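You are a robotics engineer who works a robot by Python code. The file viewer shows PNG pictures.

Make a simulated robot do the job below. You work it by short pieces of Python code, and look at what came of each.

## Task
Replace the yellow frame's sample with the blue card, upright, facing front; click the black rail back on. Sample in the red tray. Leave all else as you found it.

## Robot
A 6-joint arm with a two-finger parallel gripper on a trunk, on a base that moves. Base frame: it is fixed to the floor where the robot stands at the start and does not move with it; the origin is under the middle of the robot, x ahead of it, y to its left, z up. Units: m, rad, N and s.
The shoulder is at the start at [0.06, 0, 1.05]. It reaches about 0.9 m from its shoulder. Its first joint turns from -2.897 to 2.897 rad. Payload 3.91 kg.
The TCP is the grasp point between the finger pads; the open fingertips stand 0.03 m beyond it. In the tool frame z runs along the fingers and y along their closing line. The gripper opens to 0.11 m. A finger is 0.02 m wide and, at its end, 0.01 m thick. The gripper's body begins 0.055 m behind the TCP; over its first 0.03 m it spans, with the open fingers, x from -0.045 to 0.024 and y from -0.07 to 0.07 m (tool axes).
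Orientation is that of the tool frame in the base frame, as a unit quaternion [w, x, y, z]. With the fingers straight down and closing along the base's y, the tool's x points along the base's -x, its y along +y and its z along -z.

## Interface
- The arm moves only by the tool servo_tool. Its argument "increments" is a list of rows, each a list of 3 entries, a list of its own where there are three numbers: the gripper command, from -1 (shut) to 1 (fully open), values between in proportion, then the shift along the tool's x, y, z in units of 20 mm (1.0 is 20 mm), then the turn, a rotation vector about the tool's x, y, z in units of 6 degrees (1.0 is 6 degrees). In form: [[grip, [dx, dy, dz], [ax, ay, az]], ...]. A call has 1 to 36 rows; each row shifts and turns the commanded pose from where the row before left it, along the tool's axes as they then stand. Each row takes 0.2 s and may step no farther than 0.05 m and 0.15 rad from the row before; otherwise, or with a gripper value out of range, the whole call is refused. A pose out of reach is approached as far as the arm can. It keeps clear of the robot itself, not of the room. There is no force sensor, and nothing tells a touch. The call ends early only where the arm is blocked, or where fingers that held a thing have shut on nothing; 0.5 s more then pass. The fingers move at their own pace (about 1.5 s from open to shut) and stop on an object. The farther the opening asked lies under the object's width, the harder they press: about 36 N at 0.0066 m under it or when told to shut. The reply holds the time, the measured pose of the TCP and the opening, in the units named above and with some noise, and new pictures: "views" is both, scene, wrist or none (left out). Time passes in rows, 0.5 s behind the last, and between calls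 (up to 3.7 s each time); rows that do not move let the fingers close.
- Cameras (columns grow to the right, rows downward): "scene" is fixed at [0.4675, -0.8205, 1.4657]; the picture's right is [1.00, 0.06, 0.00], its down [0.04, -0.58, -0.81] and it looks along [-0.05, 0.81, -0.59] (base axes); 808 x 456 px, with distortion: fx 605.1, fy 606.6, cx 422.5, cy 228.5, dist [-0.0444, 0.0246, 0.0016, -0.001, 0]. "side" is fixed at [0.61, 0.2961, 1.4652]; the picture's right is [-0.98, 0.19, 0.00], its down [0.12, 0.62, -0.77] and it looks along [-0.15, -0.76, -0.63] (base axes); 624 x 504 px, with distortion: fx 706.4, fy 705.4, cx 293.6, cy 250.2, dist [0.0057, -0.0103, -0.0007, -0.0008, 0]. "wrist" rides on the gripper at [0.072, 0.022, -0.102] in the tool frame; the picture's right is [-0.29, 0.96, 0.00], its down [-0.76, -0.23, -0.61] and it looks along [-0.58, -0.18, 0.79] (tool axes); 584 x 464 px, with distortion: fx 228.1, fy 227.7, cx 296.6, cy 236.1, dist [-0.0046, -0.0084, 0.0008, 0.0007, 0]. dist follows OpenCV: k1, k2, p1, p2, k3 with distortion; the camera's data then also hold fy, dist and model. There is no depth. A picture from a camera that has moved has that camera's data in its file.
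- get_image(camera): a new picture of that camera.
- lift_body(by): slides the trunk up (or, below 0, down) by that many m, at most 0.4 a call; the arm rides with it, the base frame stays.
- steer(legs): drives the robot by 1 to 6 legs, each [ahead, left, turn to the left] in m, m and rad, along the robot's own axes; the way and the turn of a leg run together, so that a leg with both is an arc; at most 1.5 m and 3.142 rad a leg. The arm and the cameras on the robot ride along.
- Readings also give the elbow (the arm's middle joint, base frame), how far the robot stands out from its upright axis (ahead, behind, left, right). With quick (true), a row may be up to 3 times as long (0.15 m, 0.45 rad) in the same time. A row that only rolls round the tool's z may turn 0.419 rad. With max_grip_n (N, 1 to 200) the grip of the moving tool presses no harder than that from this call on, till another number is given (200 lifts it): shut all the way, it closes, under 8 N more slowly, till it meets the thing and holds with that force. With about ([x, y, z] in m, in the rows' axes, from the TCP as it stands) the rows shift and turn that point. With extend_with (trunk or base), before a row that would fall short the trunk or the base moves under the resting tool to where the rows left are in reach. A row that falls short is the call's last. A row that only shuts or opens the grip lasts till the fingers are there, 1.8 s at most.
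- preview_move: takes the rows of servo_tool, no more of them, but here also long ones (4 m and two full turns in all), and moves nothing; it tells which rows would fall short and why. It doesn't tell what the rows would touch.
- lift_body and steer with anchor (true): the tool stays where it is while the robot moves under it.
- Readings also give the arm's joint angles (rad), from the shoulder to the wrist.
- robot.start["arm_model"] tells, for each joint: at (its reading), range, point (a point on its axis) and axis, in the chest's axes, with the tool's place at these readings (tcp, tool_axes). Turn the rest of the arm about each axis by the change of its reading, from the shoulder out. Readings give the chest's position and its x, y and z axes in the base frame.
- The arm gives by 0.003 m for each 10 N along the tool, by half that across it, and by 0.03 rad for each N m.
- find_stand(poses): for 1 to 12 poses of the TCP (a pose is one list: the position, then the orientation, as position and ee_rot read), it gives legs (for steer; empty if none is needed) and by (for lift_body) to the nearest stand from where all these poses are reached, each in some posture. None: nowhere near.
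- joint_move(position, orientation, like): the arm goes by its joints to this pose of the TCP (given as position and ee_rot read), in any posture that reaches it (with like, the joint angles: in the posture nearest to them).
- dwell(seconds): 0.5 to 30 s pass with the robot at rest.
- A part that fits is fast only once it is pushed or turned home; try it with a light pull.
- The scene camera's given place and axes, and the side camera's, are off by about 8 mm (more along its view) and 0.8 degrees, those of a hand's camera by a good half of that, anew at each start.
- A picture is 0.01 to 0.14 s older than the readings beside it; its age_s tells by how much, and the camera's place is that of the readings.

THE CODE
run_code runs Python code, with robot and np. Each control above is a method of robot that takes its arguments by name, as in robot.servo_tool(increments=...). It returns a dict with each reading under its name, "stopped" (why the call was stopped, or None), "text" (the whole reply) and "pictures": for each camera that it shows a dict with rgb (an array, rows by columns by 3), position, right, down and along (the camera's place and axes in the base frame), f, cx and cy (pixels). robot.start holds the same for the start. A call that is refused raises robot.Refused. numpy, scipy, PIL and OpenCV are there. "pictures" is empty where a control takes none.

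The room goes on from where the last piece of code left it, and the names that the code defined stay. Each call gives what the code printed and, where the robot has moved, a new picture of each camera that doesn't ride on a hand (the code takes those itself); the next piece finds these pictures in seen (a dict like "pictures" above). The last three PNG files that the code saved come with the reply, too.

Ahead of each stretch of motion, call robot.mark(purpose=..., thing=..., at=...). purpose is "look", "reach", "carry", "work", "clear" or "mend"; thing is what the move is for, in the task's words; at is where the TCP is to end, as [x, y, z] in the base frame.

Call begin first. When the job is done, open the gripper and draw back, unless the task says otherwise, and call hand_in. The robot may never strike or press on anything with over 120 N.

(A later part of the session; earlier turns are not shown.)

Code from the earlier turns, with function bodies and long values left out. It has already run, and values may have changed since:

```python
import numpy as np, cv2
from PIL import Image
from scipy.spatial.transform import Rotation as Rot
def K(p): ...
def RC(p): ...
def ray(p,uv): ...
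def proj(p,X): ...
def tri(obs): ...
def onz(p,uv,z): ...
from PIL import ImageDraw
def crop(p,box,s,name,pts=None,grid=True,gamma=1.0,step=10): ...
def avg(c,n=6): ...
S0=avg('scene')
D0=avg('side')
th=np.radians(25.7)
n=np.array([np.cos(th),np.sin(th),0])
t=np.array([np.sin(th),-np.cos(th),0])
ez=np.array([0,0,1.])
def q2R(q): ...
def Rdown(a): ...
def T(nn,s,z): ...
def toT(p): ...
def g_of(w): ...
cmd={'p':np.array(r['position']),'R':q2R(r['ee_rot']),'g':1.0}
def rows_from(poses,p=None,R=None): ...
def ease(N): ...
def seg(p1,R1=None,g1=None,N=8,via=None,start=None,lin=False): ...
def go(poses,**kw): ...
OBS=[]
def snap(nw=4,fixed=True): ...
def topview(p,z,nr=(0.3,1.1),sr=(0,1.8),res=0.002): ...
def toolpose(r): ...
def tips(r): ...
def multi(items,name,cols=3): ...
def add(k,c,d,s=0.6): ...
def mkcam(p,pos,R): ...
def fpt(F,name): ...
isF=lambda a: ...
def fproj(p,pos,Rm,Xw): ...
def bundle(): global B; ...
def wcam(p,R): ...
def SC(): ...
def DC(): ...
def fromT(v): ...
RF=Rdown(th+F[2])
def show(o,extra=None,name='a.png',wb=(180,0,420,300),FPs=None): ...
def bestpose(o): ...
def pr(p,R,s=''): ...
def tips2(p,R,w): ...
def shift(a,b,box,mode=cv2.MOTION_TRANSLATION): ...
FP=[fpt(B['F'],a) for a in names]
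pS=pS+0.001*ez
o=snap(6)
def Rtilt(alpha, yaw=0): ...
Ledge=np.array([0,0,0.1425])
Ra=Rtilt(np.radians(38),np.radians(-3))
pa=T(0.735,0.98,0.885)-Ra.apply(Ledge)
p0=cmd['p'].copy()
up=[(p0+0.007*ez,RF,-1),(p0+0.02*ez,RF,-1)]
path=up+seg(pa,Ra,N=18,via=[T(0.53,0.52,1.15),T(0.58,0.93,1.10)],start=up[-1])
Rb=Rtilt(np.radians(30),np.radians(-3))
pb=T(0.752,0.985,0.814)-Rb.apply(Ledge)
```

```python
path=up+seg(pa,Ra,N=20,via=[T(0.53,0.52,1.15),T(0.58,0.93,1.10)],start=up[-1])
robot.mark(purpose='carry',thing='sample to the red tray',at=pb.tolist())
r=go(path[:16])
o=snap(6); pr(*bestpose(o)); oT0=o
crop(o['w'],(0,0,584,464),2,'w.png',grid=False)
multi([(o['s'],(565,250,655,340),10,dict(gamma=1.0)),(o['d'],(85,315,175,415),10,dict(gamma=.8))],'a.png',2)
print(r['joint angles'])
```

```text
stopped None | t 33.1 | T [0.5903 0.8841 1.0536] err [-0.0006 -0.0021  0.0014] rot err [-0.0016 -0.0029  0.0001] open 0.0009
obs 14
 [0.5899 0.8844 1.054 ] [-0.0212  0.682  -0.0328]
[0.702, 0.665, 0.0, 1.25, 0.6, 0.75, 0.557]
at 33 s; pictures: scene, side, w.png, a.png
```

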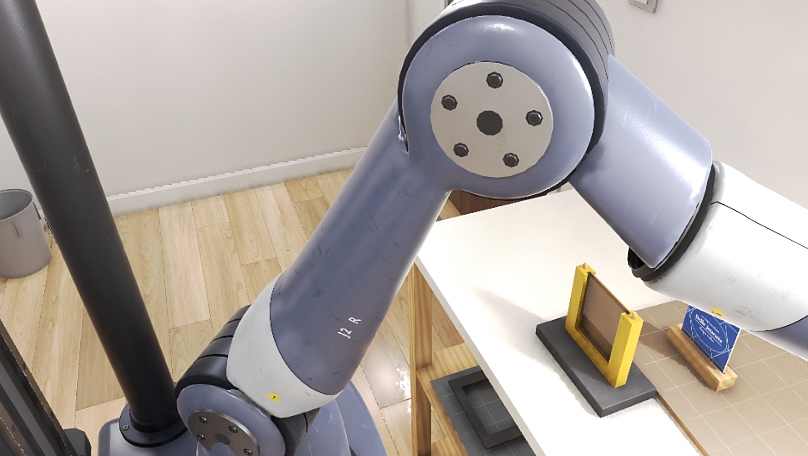

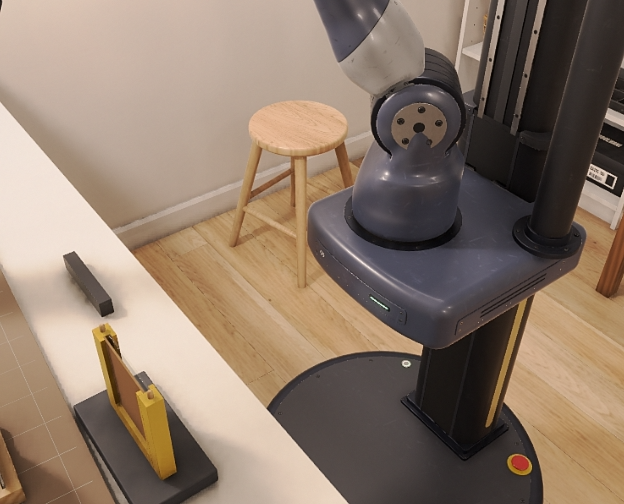

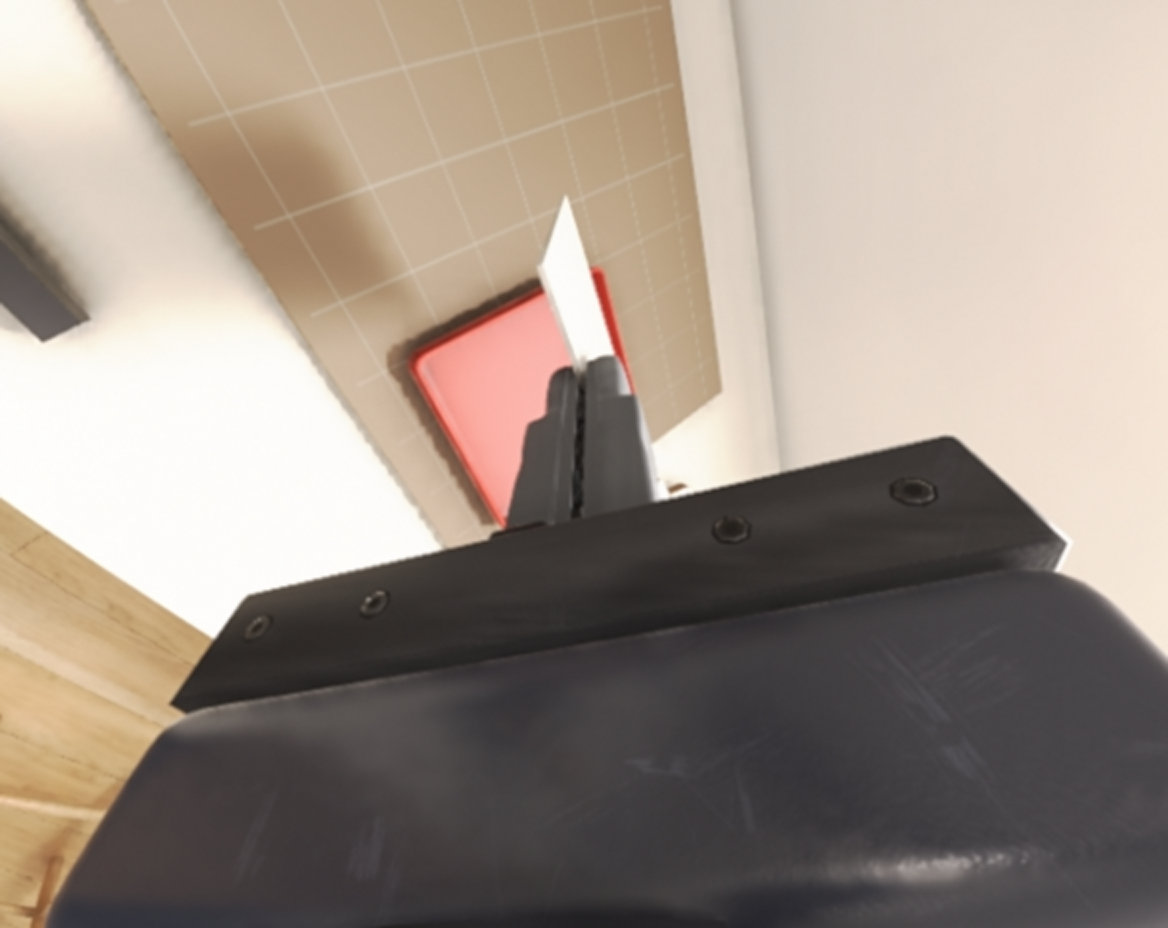

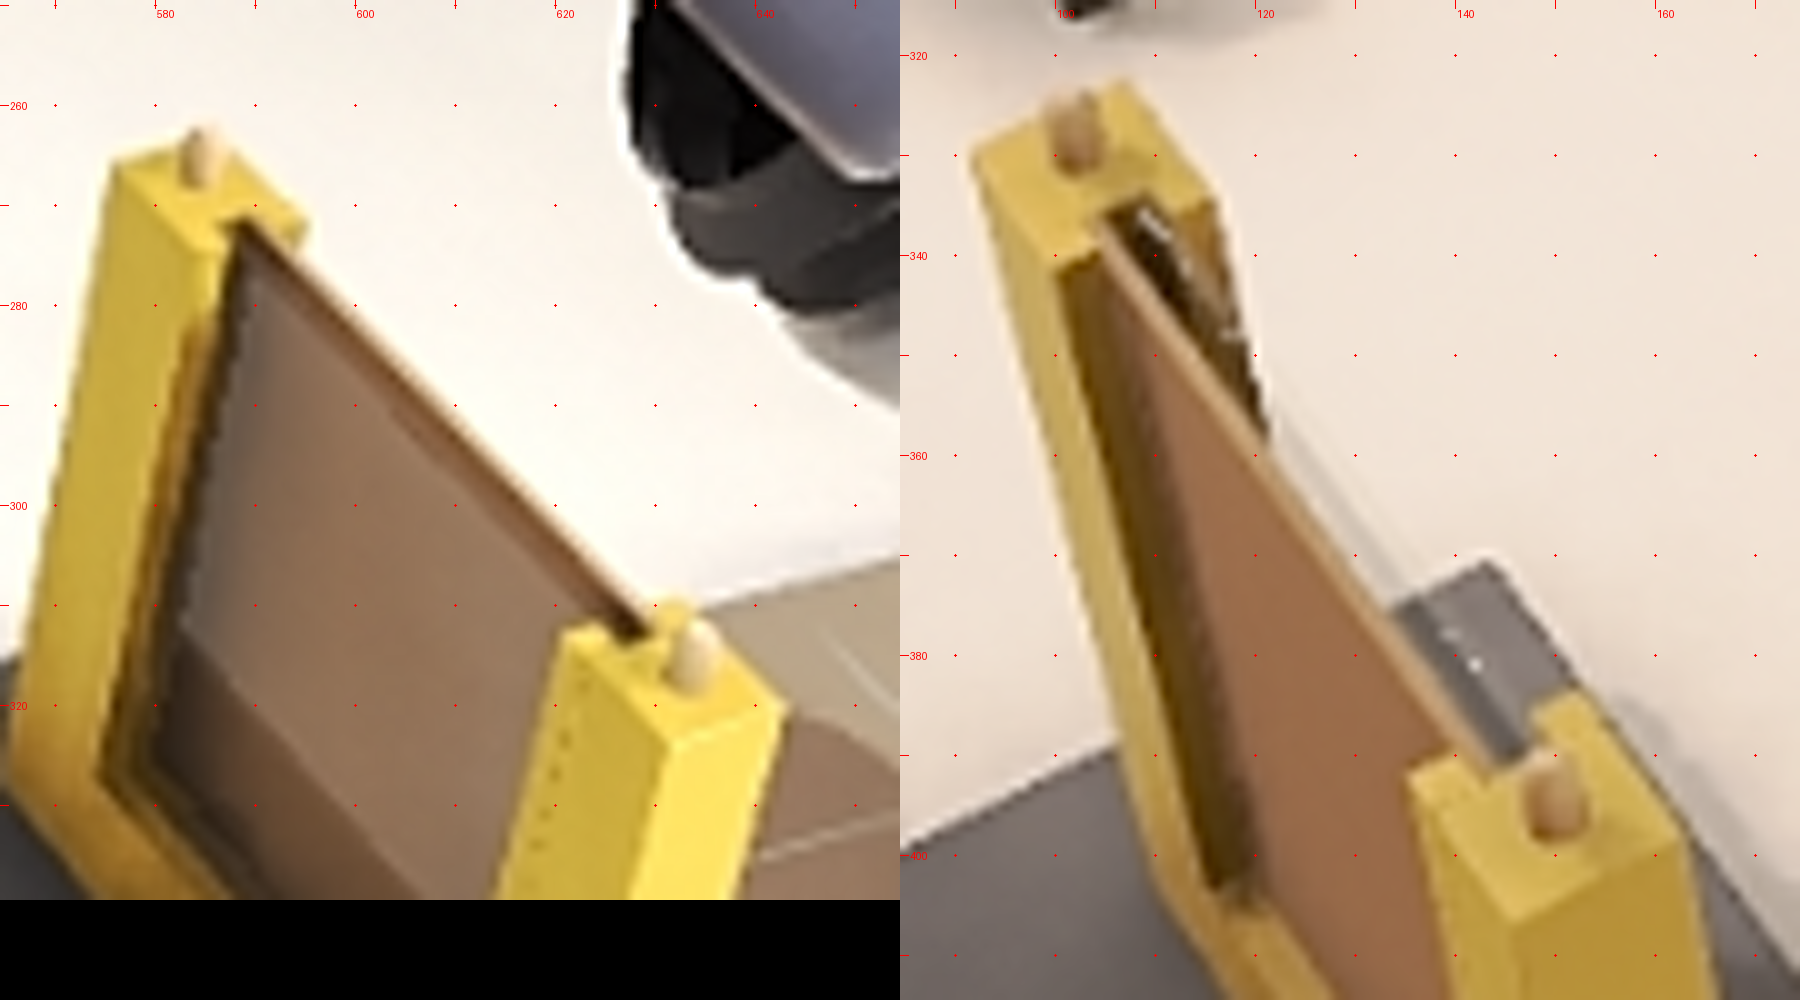

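```python
w6=wcam(*bestpose(OBS[6])); w14=wcam(*bestpose(oT0))
Xx,e=tri([(w6,(523.5,211.5)),(w14,(300,134))]);print(toT(Xx),e)
zr=Xx[2]
print([toT(onz(w14,uv,zr)) for uv in [(205,180),(252,263),(270,144),(316,196)]])
def tv(p,c,z,name=None,nr=(0.5,0.9),sr=(0.8,1.2),res=0.0005):
    c=dict(c);c['rgb']=p['rgb'];im=Image.fromarray(topview(c,z,nr,sr,res));d=ImageDraw.Draw(im)
    for s in np.arange(np.ceil(sr[0]/.02)*.02,sr[1],.02):
        d.text(((s-sr[0])/res,2),f'{s:.2f}',fill=(0,0,255))
        for nn in np.arange(np.ceil(nr[0]/.02)*.02,nr[1],.02):
            x,y=(s-sr[0])/res,(nr[1]-nn)/res;d.ellipse([x-1,y-1,x+1,y+1],fill=(0,0,255));d.text((2,y-5),f'{nn:.2f}',fill=(0,0,255))
    if name: im.save(name)
    return np.array(im)
Image.fromarray(np.hstack([tv(OBS[6]['w'],w6,zr),tv(oT0['w'],w14,zr)])).save('a.png')
Image.fromarray(np.hstack([tv(OBS[6]['w'],w6,.808),tv(oT0['w'],w14,.808)])).save('b.png')
```

```text
[0.767  0.9195 0.8319] [0.0001 0.0001]
[array([0.5995, 0.9045, 0.8319]), array([0.5896, 1.0629, 0.8319]), array([0.7098, 0.9085, 0.8319]), array([0.7589, 1.0342, 0.8319])]
at 33 s; pictures: a.png, b.png
```

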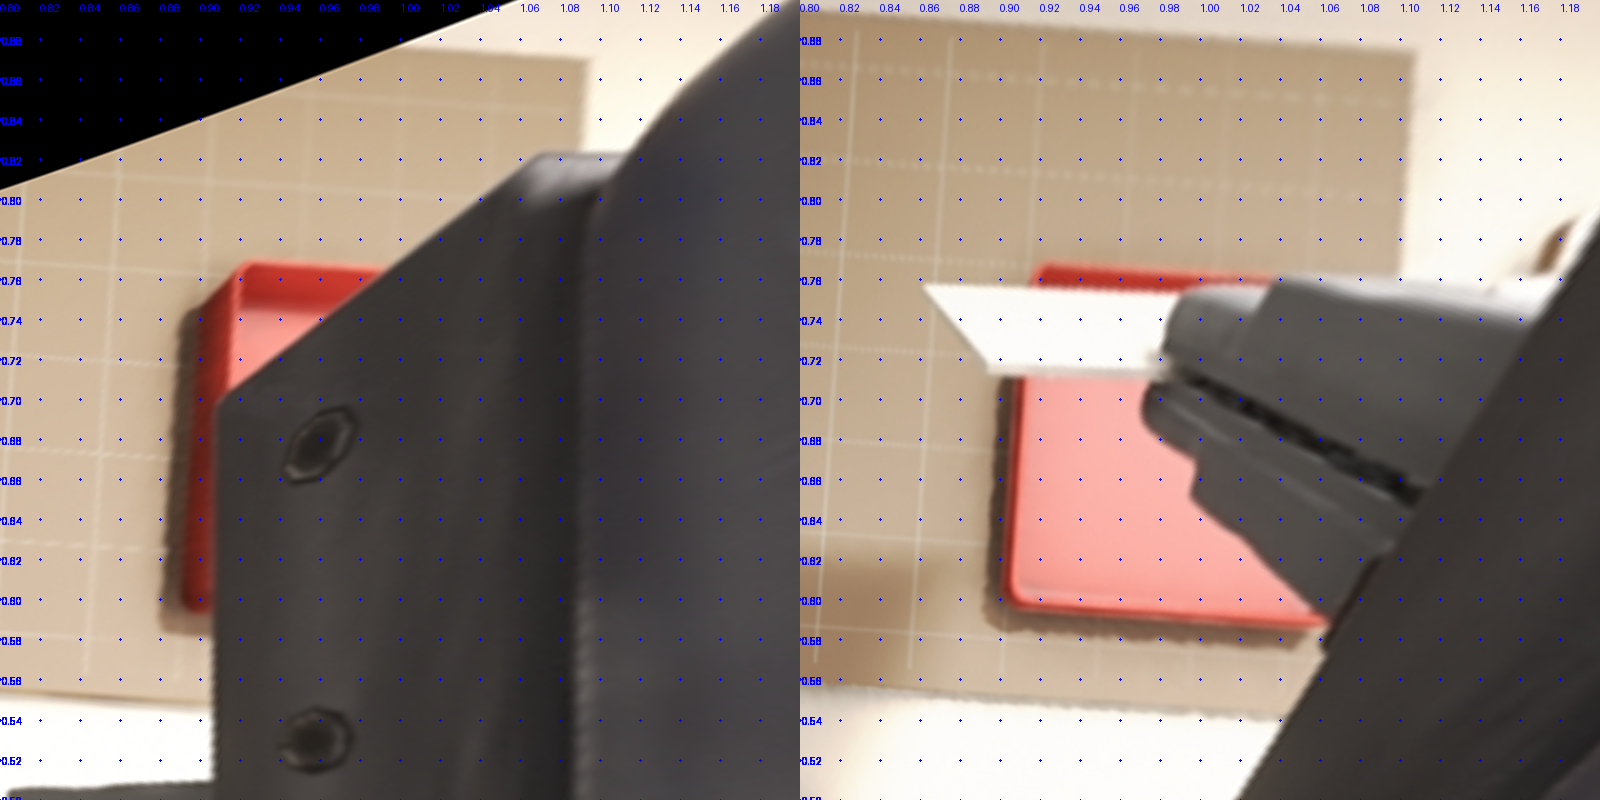

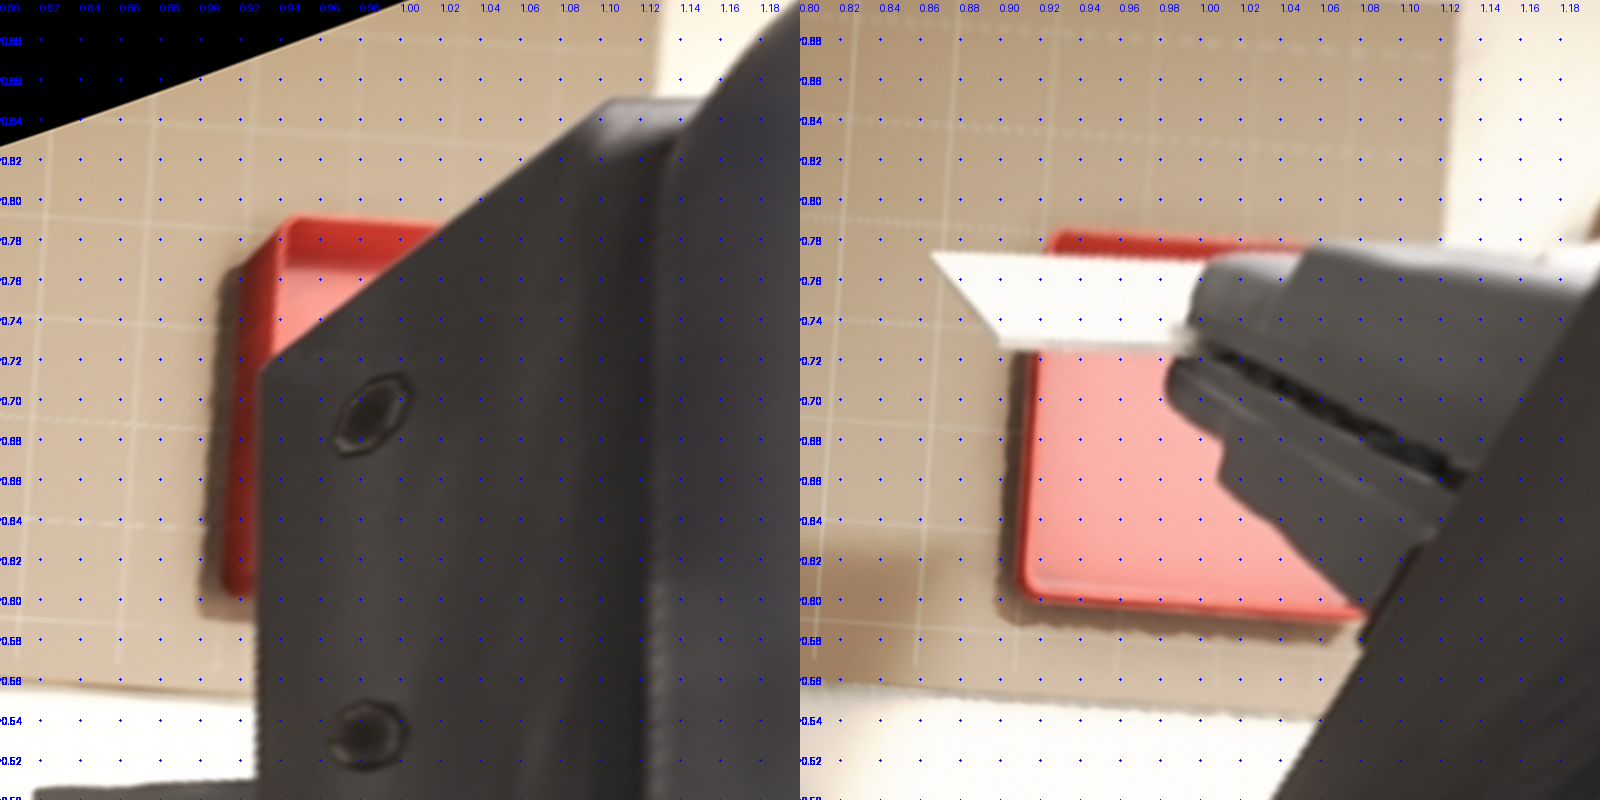

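```python
yw=np.radians(-3.3); al=np.radians(42)
Rb=Rtilt(al,yw); E=T(0.750,0.998,0.8145); pb=E-Rb.apply(Ledge)
path=seg(pb,Rb,N=11,via=[T(0.635,0.99,1.0),pb+0.03*ez])
for p,R,g in path: print(toT(p),toT(p+R.apply(Ledge)))
print(robot.preview_move(increments=rows_from(path))['text'])
robot.mark(purpose='carry',thing='sample to the red tray',at=pb.tolist())
r=go(path)
o=snap(6,False); p_,R_=bestpose(o); print('edge',toT(p_+R_.apply(Ledge)),r['joint angles']); oT1=o
crop(o['w'],(0,0,584,464),2,'w.png',grid=False)
wc=wcam(p_,R_)
Image.fromarray(np.hstack([tv(o['w'],wc,zr),tv(o['w'],wc,.811)])).save('a.png')
```

```text
[0.5968 0.9002 1.0448] [0.6877 0.9045 0.9351]
[0.6053 0.9195 1.0331] [0.6974 0.9238 0.9244]
[0.6147 0.9399 1.018 ] [0.7083 0.9444 0.9106]
[0.6235 0.9582 1.0005] [0.7189 0.963  0.8947]
[0.631  0.9726 0.9819] [0.7283 0.9775 0.8779]
[0.6367 0.9823 0.9637] [0.7358 0.9875 0.8615]
[0.6405 0.988  0.947 ] [0.7414 0.9934 0.8466]
[0.6427 0.9907 0.9329] [0.7453 0.9963 0.8341]
[0.6438 0.9916 0.9219] [0.7478 0.9975 0.8246]
[0.6442 0.9919 0.9143] [0.7493 0.9979 0.8182]
[0.6443 0.9919 0.9099] [0.75   0.998  0.8145]
every row is in reach
stopped None | t 35.6 | T [0.6421 0.9919 0.9102] err [-0.0022 -0.      0.0003] rot err [-0.0012 -0.0043 -0.0011] open 0.0009
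obs 15
edge [0.7476 0.9978 0.814 ] [0.801, 1.133, 0.0, 0.918, 0.97, 0.654, 0.15]
at 36 s; pictures: scene, side, w.png, a.png
```

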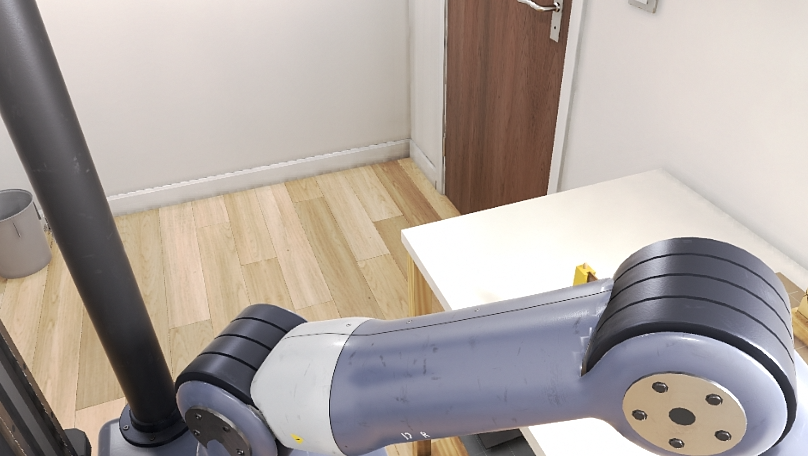

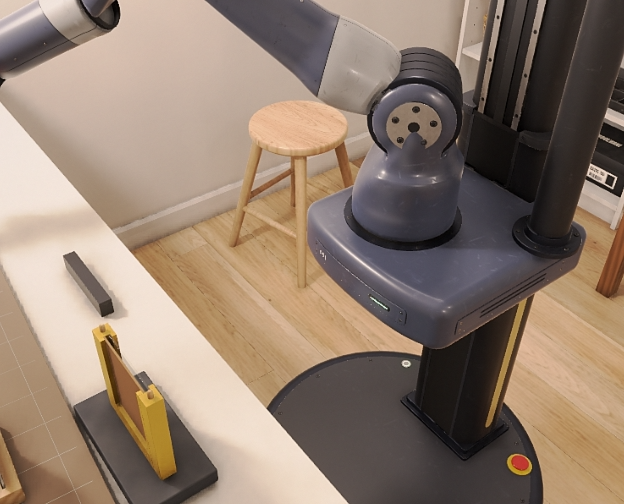

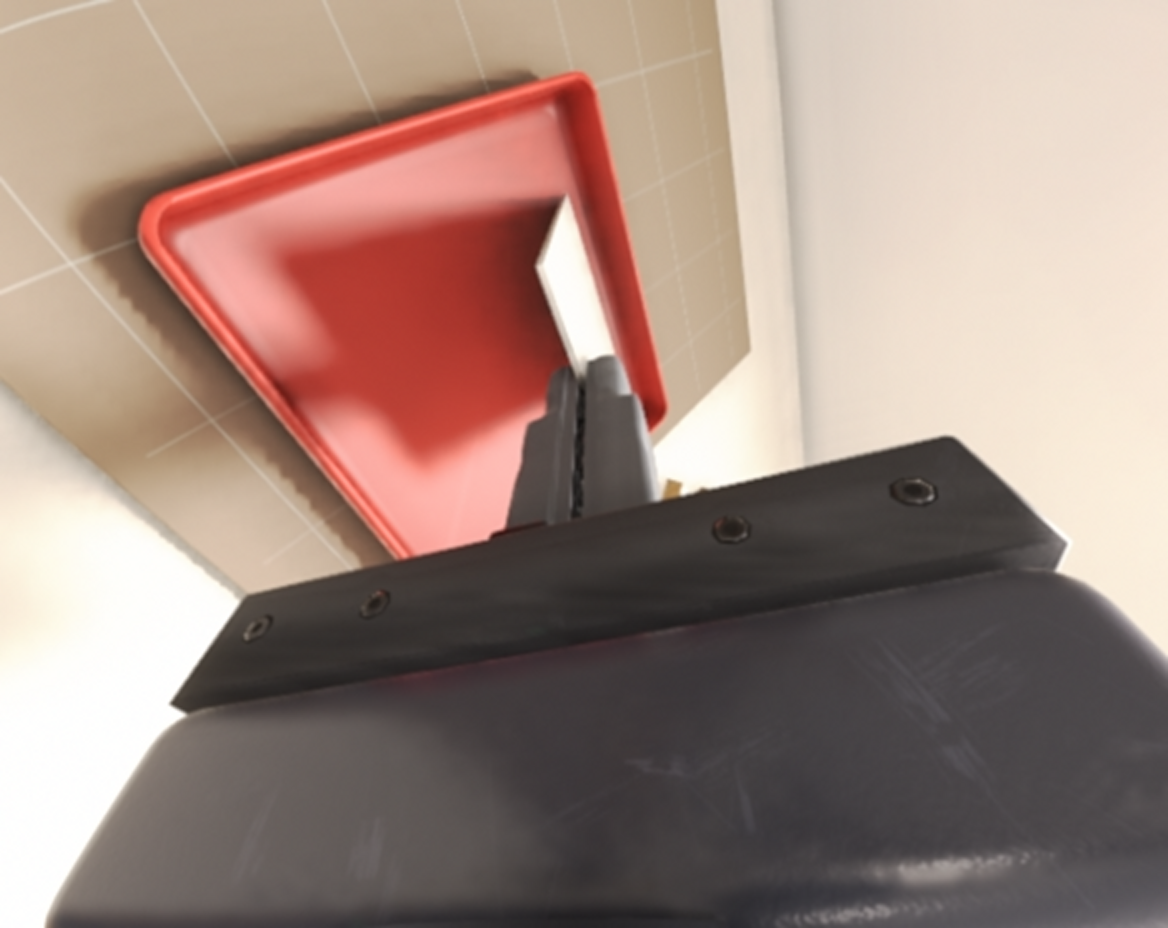

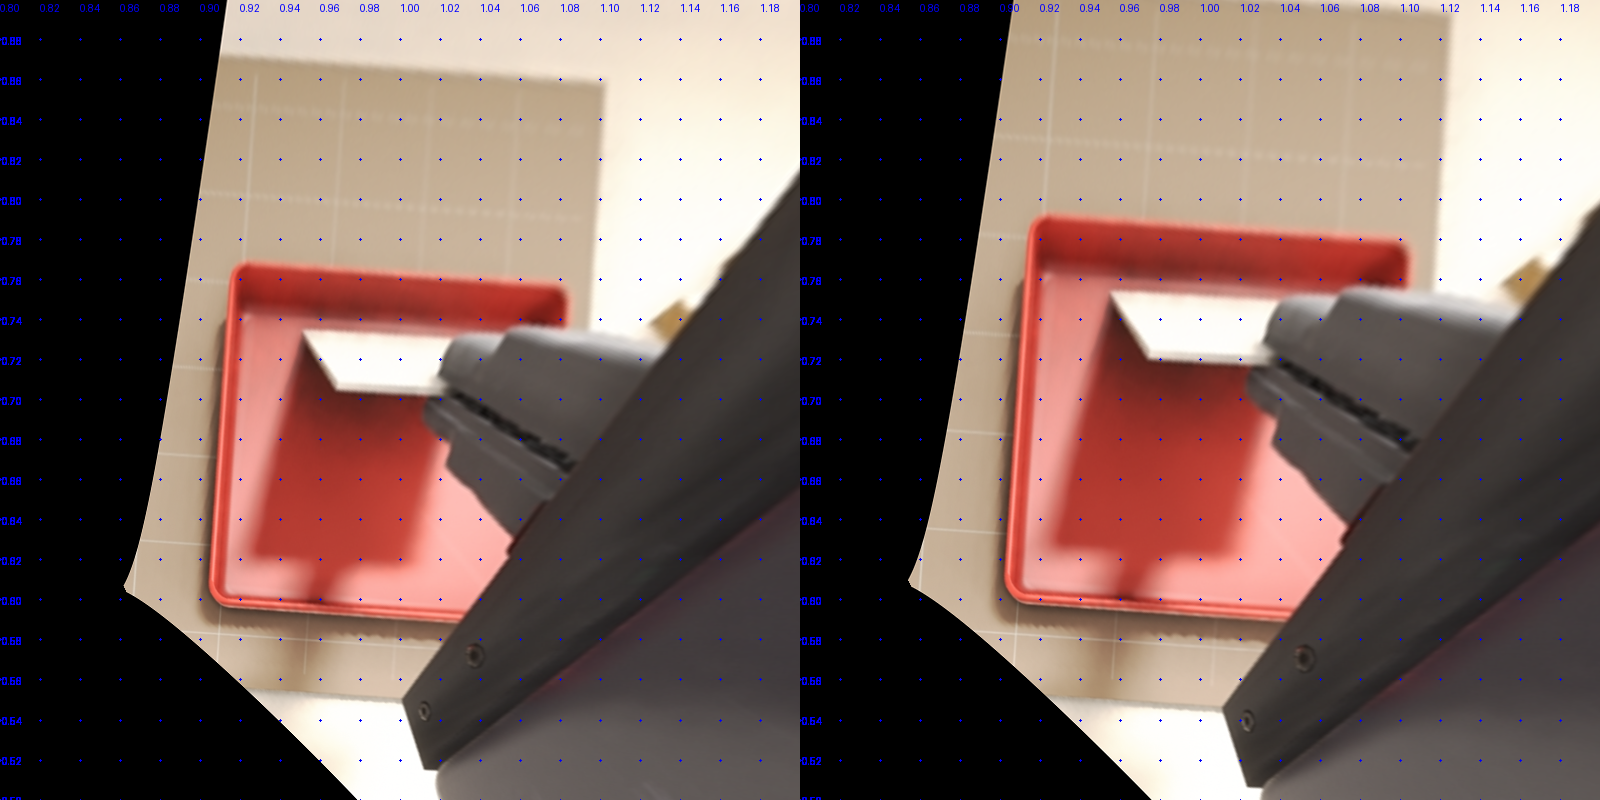

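```python
fw=Rot.from_euler('z',yw).apply(n)
def lay(beta,h,R=Rb):
    Pp=E-0.001*ez+0.126*(-fw*np.cos(beta)+ez*np.sin(beta))
    return (Pp-R.apply([0,-h,0.0155]),R,g_of(2*h))
robot.mark(purpose='carry',thing='sample laid flat in the red tray',at=lay(np.radians(10.5),.022)[0].tolist())
r=go([(cmd['p'],cmd['R'],g_of(0.02))])
b0=al-np.arcsin(0.01/0.127)
path=[lay(b0+(np.radians(10.5)-b0)*u,0.01+0.012*min(1,u*1.5)) for u in ease(9)]
print(np.array([toT(p[0]) for p in path]))
r=go(path)
o=snap(4,False); oT2=o
crop(o['w'],(0,0,584,464),2,'w.png',grid=False)
```

```text
stopped None | t 36.6 | T [0.6431 0.991  0.9089] err [-0.0011 -0.0009 -0.001 ] rot err [-0.0023 -0.0046  0.0015] open 0.0198
[[0.6439 0.9919 0.9059]
 [0.6418 0.9918 0.9024]
 [0.6394 0.9916 0.8977]
 [0.6372 0.9915 0.8922]
 [0.6355 0.9914 0.8862]
 [0.6337 0.9913 0.8796]
 [0.6316 0.9912 0.8724]
 [0.6302 0.9911 0.8667]
 [0.6295 0.9911 0.8632]]
stopped None | t 38.7 | T [0.6283 0.9917 0.8613] err [-0.0012  0.0006 -0.0019] rot err [ 0.0006 -0.0033  0.0016] open 0.0436
obs 16
at 39 s; pictures: scene, side, w.png
```

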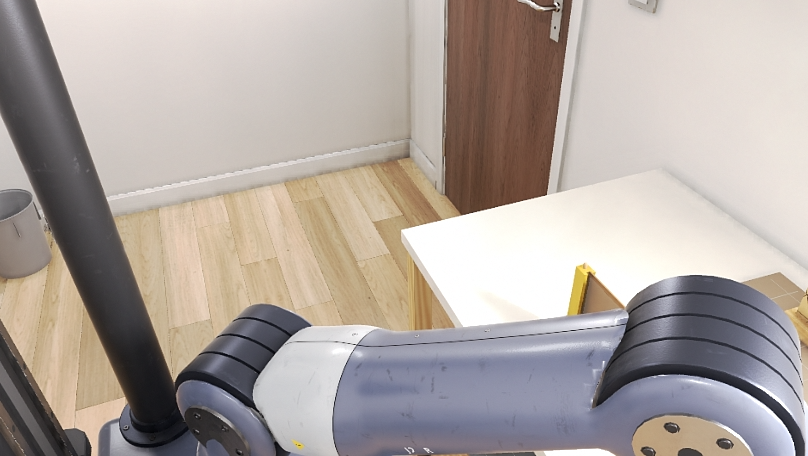

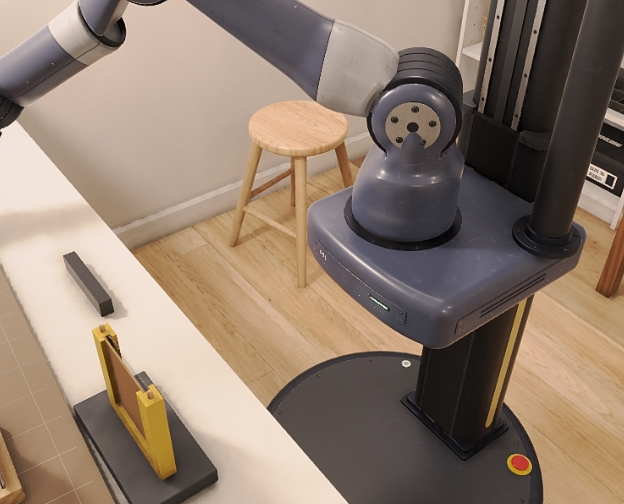

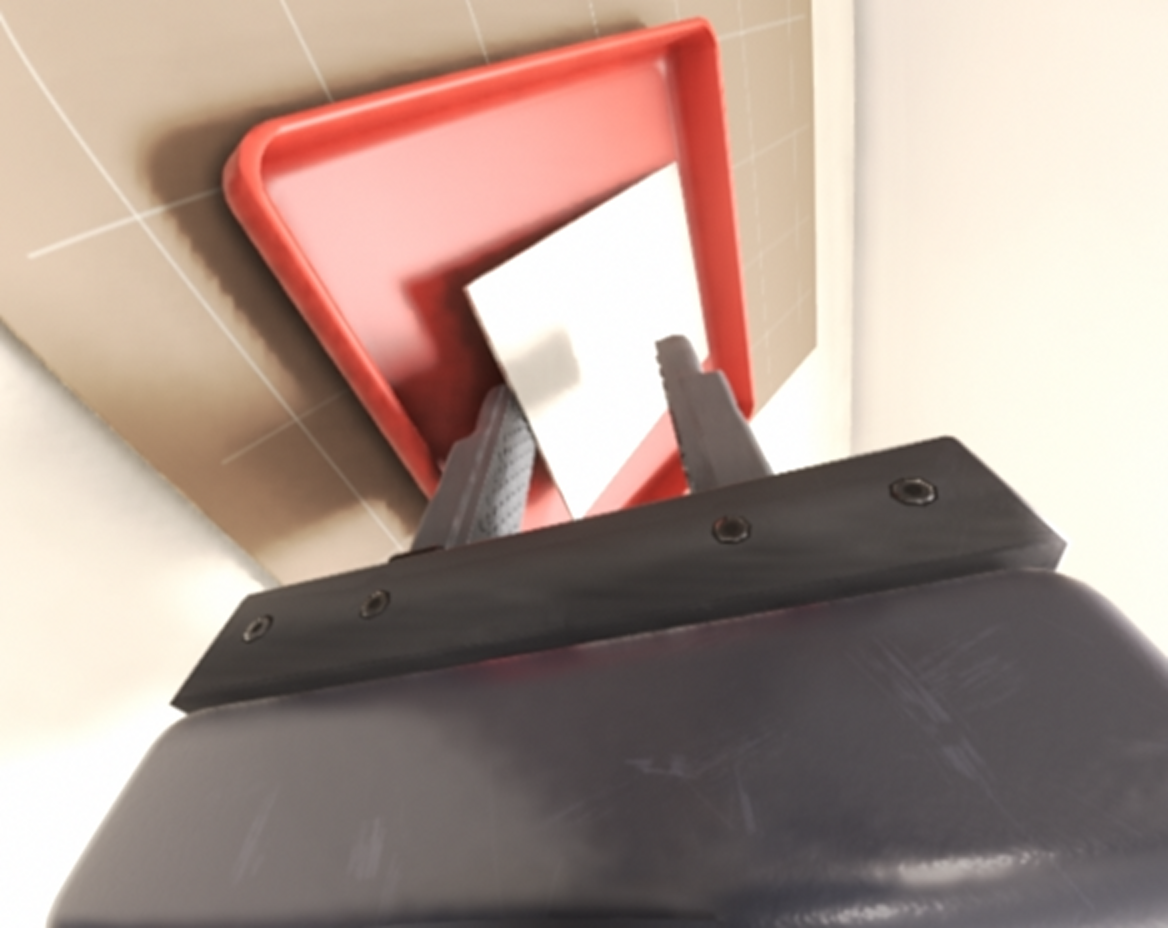

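```python
tipL=np.array([0,-0.022,0.03]); tip0=cmd['p']+Rb.apply(tipL)
path=[]
for back,upz,a in [(0.003,0.001,45),(0.009,0.004,49),(0.016,0.014,53),(0.022,0.032,57),(0.024,0.055,61)]:
    R=Rtilt(np.radians(a),yw); path.append((tip0-back*fw+upz*ez-R.apply(tipL),R,g_of(0.044)))
    print(toT(path[-1][0]), R.inv().apply(T(0.596,0.99,0.832)-path[-1][0]))
print(robot.preview_move(increments=rows_from(path))['text'])
robot.mark(purpose='clear',thing='sample',at=path[-1][0].tolist())
r=go(path)
o=snap(4,False); oT3=o
crop(o['w'],(0,0,584,464),2,'w.png',grid=False)
wc=wcam(*bestpose(o))
Image.fromarray(np.hstack([tv(o['w'],wc,zr),tv(o['w'],wc,.813)])).save('a.png')
```

```text
[0.6284 0.991  0.8645] [-0.0009 -0.0459  0.0001]
[0.625  0.9908 0.8678] [-0.0009 -0.0454  0.008 ]
[0.6206 0.9905 0.878 ] [-0.0009 -0.0473  0.0219]
[0.6172 0.9903 0.8959] [-0.0009 -0.0526  0.042 ]
[0.6178 0.9904 0.9187] [-0.0009 -0.0611  0.0652]
every row is in reach
stopped None | t 40.2 | T [0.6153 0.9895 0.9185] err [-0.0025 -0.0009 -0.0002] rot err [-0.0009 -0.0021  0.0013] open 0.0436
obs 17
at 40 s; pictures: scene, side, w.png, a.png
```

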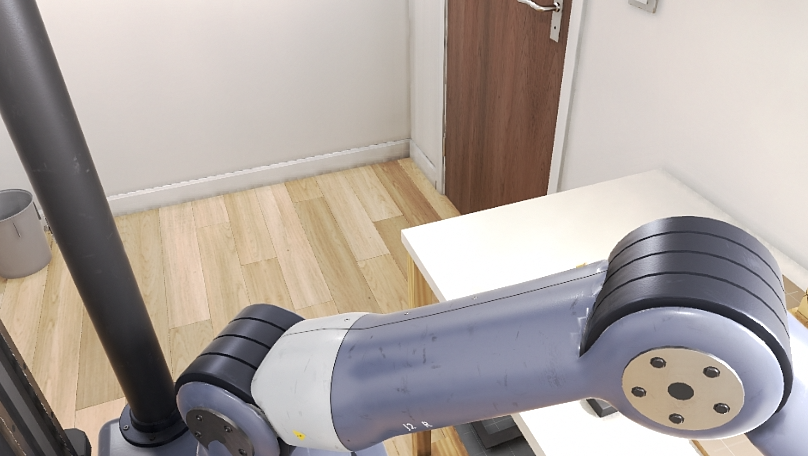

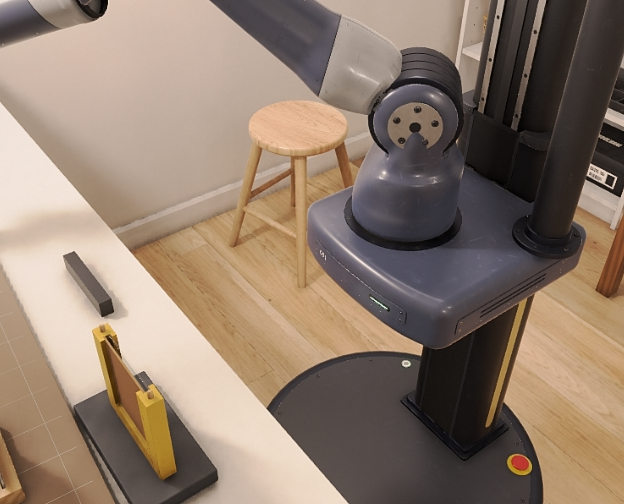

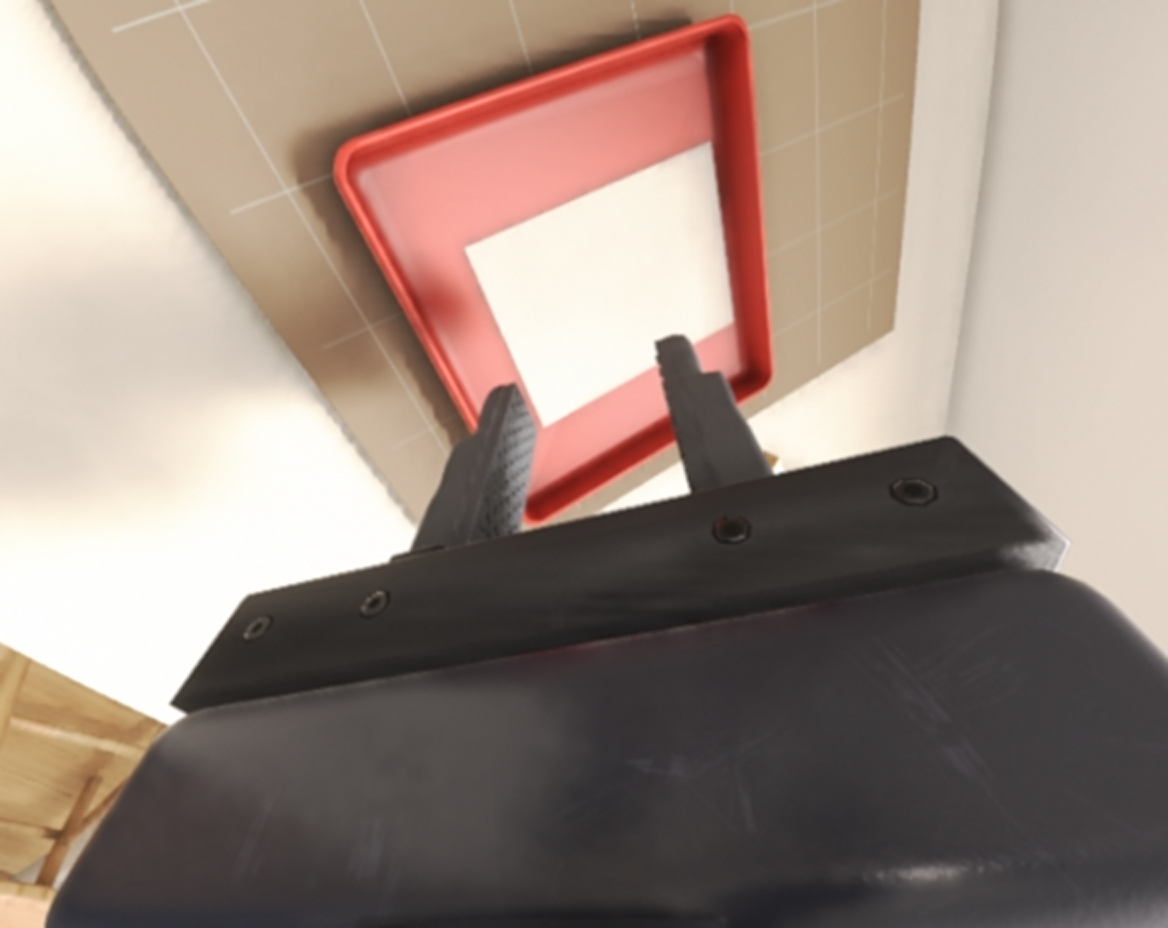

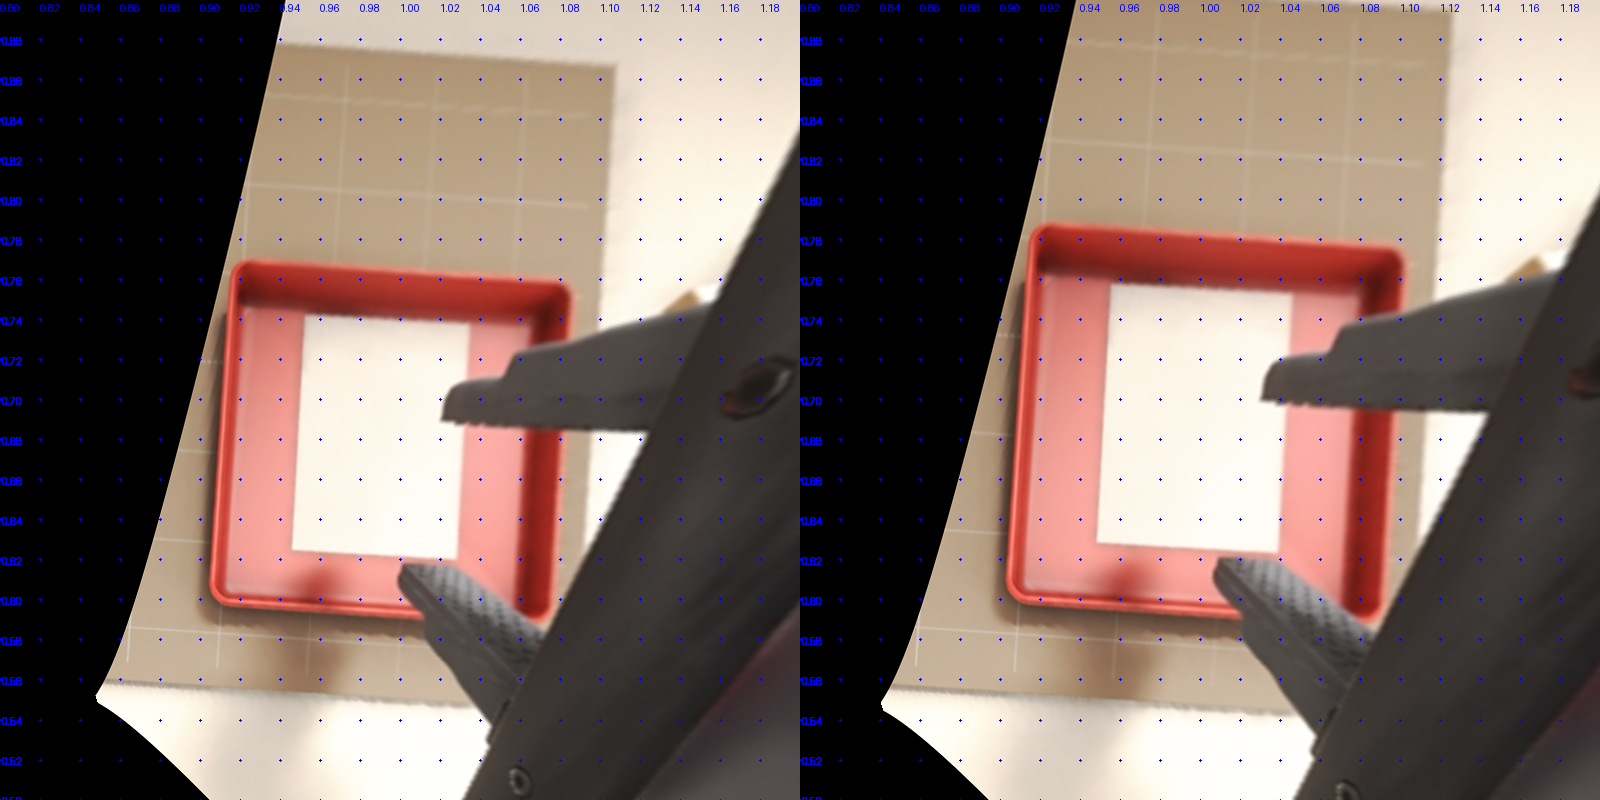

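```python
cmd['p']=cmd['p']+fromT([-0.0012,-0.0003,-0.0005]); cmd['R']=Rot.from_rotvec(fromT([-.002,-.003,0]))*cmd['R']
Rc=Rtilt(np.pi/2-0.024,np.radians(-3.6)); ctop=T(0.6651,0.5324,0.9366)
pc=ctop-Rc.apply([0,0,0.0158]); prec=pc-Rc.apply([0,0,0.035])
path=seg(prec,Rc,g_of(0.026),N=19,via=[T(0.62,0.96,1.02),T(0.663,0.55,1.08)])
print(np.array([toT(p[0]) for p in path]), np.linalg.norm(np.diff([p[0] for p in path],axis=0),axis=1).max())
pv=robot.preview_move(increments=rows_from(path))['text'];print(pv)
assert 'every row' in pv
robot.mark(purpose='reach',thing='blue card',at=pc.tolist())
r=go(path)
o=snap(6); pr(*bestpose(o)); oC0=o
crop(o['w'],(220,60,360,260),6,'w.png',pts=proj(wcam(*bestpose(o)),[B['pts'][a] for a in ['cTL','cTR','cBL','cBR','sFL','sFR','sBL','sBR']]))
crop(o['w'],(0,0,584,464),2,'a.png',grid=False,pts=proj(wcam(*bestpose(o)),FP[:16]))
```

```text
[[0.6169 0.9873 0.9253]
 [0.6176 0.9814 0.9351]
 [0.6187 0.9708 0.947 ]
 [0.6204 0.9543 0.9603]
 [0.6229 0.931  0.9742]
 [0.6261 0.901  0.988 ]
 [0.6299 0.8647 1.0011]
 [0.6342 0.8235 1.0126]
 [0.6388 0.7792 1.022 ]
 [0.6435 0.7339 1.0287]
 [0.6481 0.69   1.0325]
 [0.6523 0.6494 1.0332]
 [0.6559 0.6142 1.0309]
 [0.6588 0.5853 1.0259]
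 [0.661  0.5634 1.0188]
 [0.6625 0.5483 1.0105]
 [0.6633 0.539  1.0017]
 [0.6638 0.5342 0.9937]
 [0.6639 0.5323 0.9874]] 0.04603089537220901
every row is in reach
stopped None | t 45.1 | T [0.6642 0.5322 0.9883] err [ 0.0003 -0.0001  0.0009] rot err [ 0.0013 -0.0006 -0.0059] open 0.0253
obs 18
 [0.6644 0.532  0.9888] [ 0.0016  0.0225 -0.0633]
at 45 s; pictures: scene, side, w.png, a.png
```

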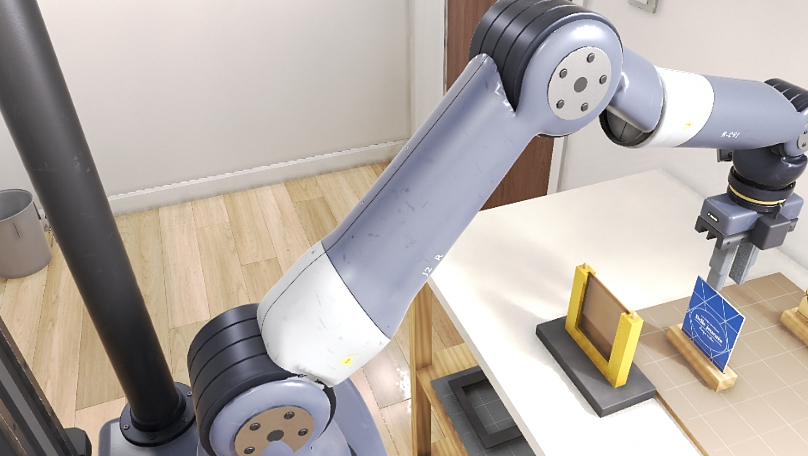

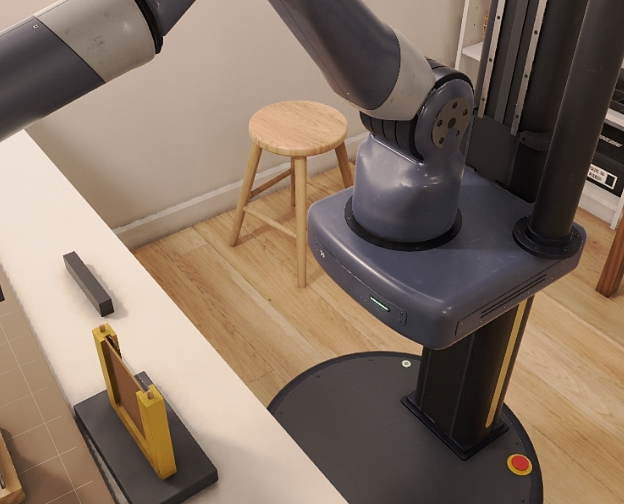

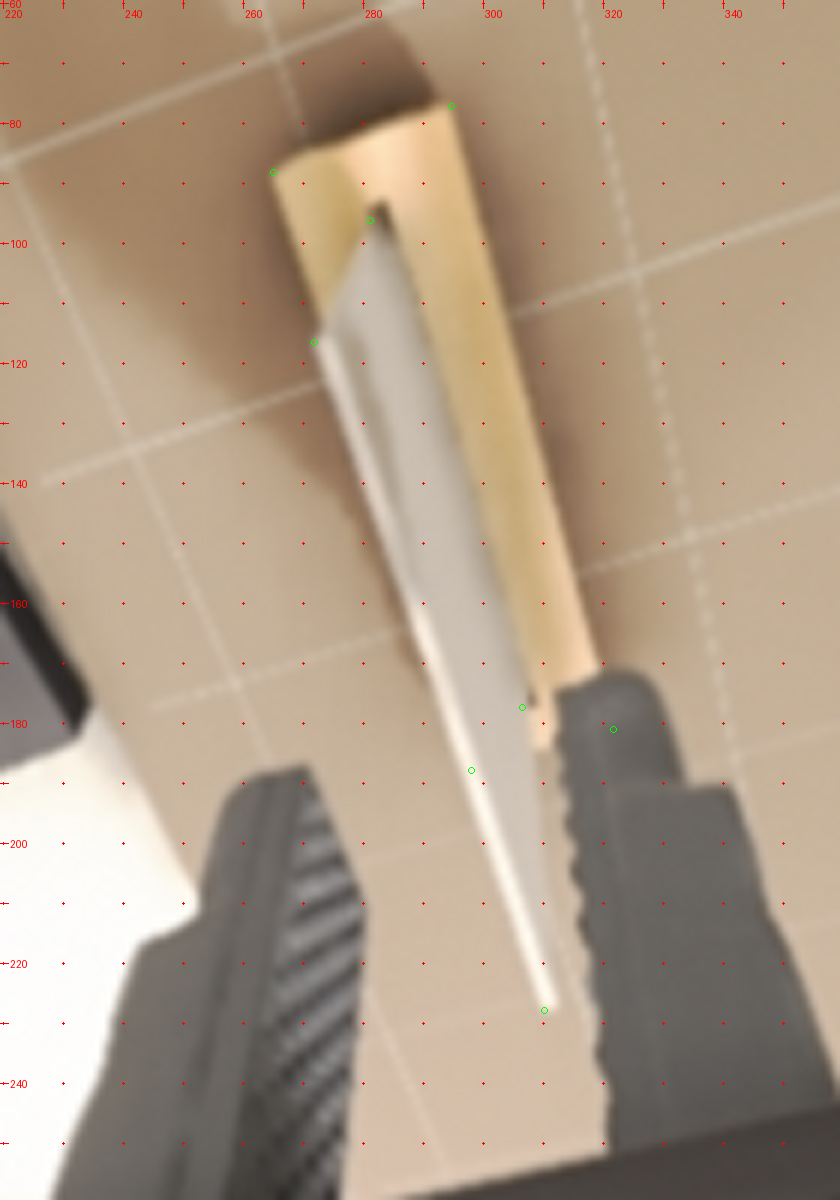

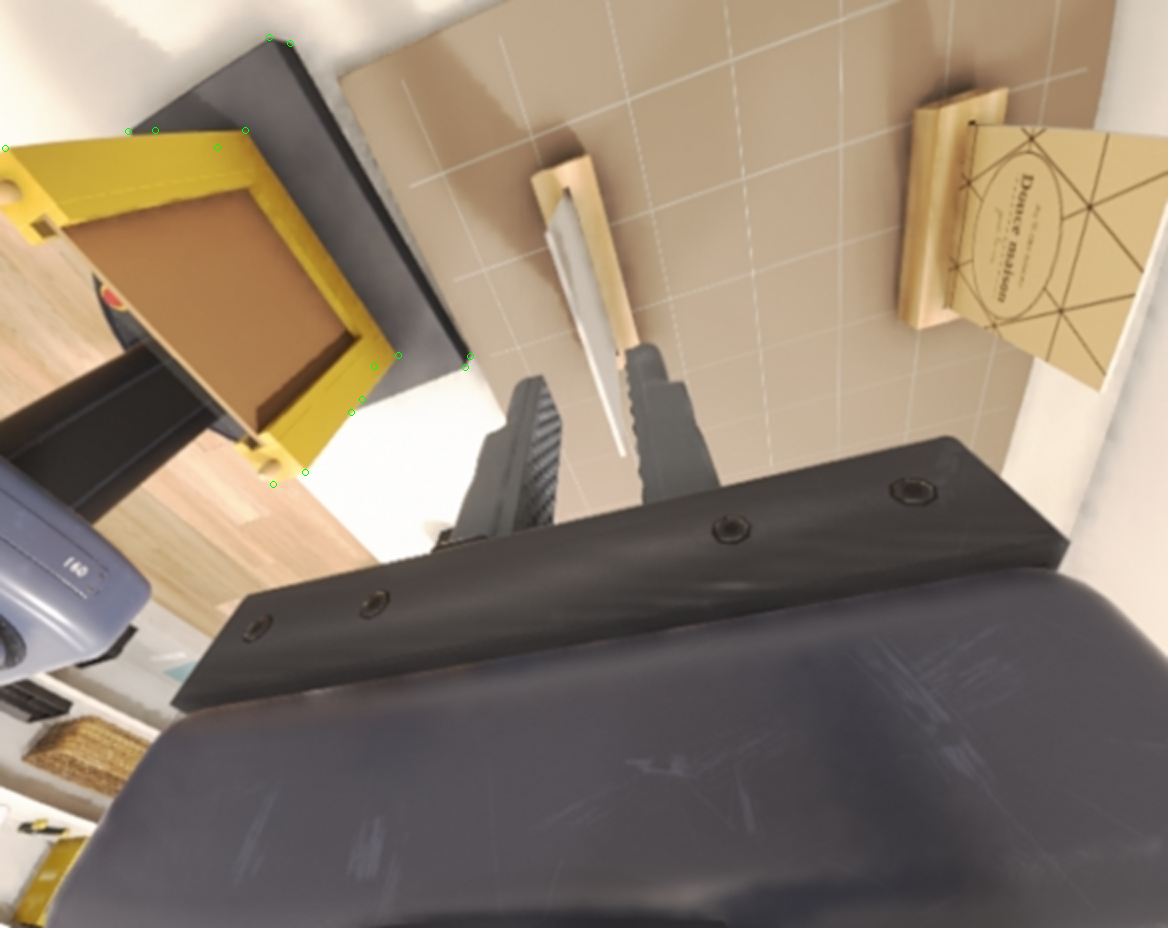

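```python
WT=wcam(np.zeros(3),Rot.identity())
def intool(uv,z): return onz(WT,uv,z)
print('card',intool((273.3,115.5),.052),intool((311.3,227.3),.052))
print('sample pre',intool((272.5,118),.0466),intool((311.2,230.5),.0466))
robot.mark(purpose='reach',thing='blue card',at=pc.tolist())
r=go(seg(pc-0.0008*ez,Rc,g_of(0.018),N=4))
o=snap(6); pr(*bestpose(o)); oC1=o
multi([(OBS[11]['w'],(240,100,340,270),6),(o['w'],(240,100,340,270),6)],'w.png',2)
```

```text
card [ 0.0444 -0.0005  0.052 ] [-0.0448 -0.0003  0.052 ]
sample pre [ 0.044  -0.0007  0.0466] [-0.0441 -0.0005  0.0466]
stopped None | t 46.3 | T [0.6649 0.5323 0.9528] err [ 0.0002 -0.0001  0.0012] rot err [ 0.0004 -0.0023 -0.0087] open 0.02
obs 19
 [0.6654 0.5327 0.953 ] [ 0.0007  0.0204 -0.0647]
at 46 s; pictures: scene, side, w.png
```

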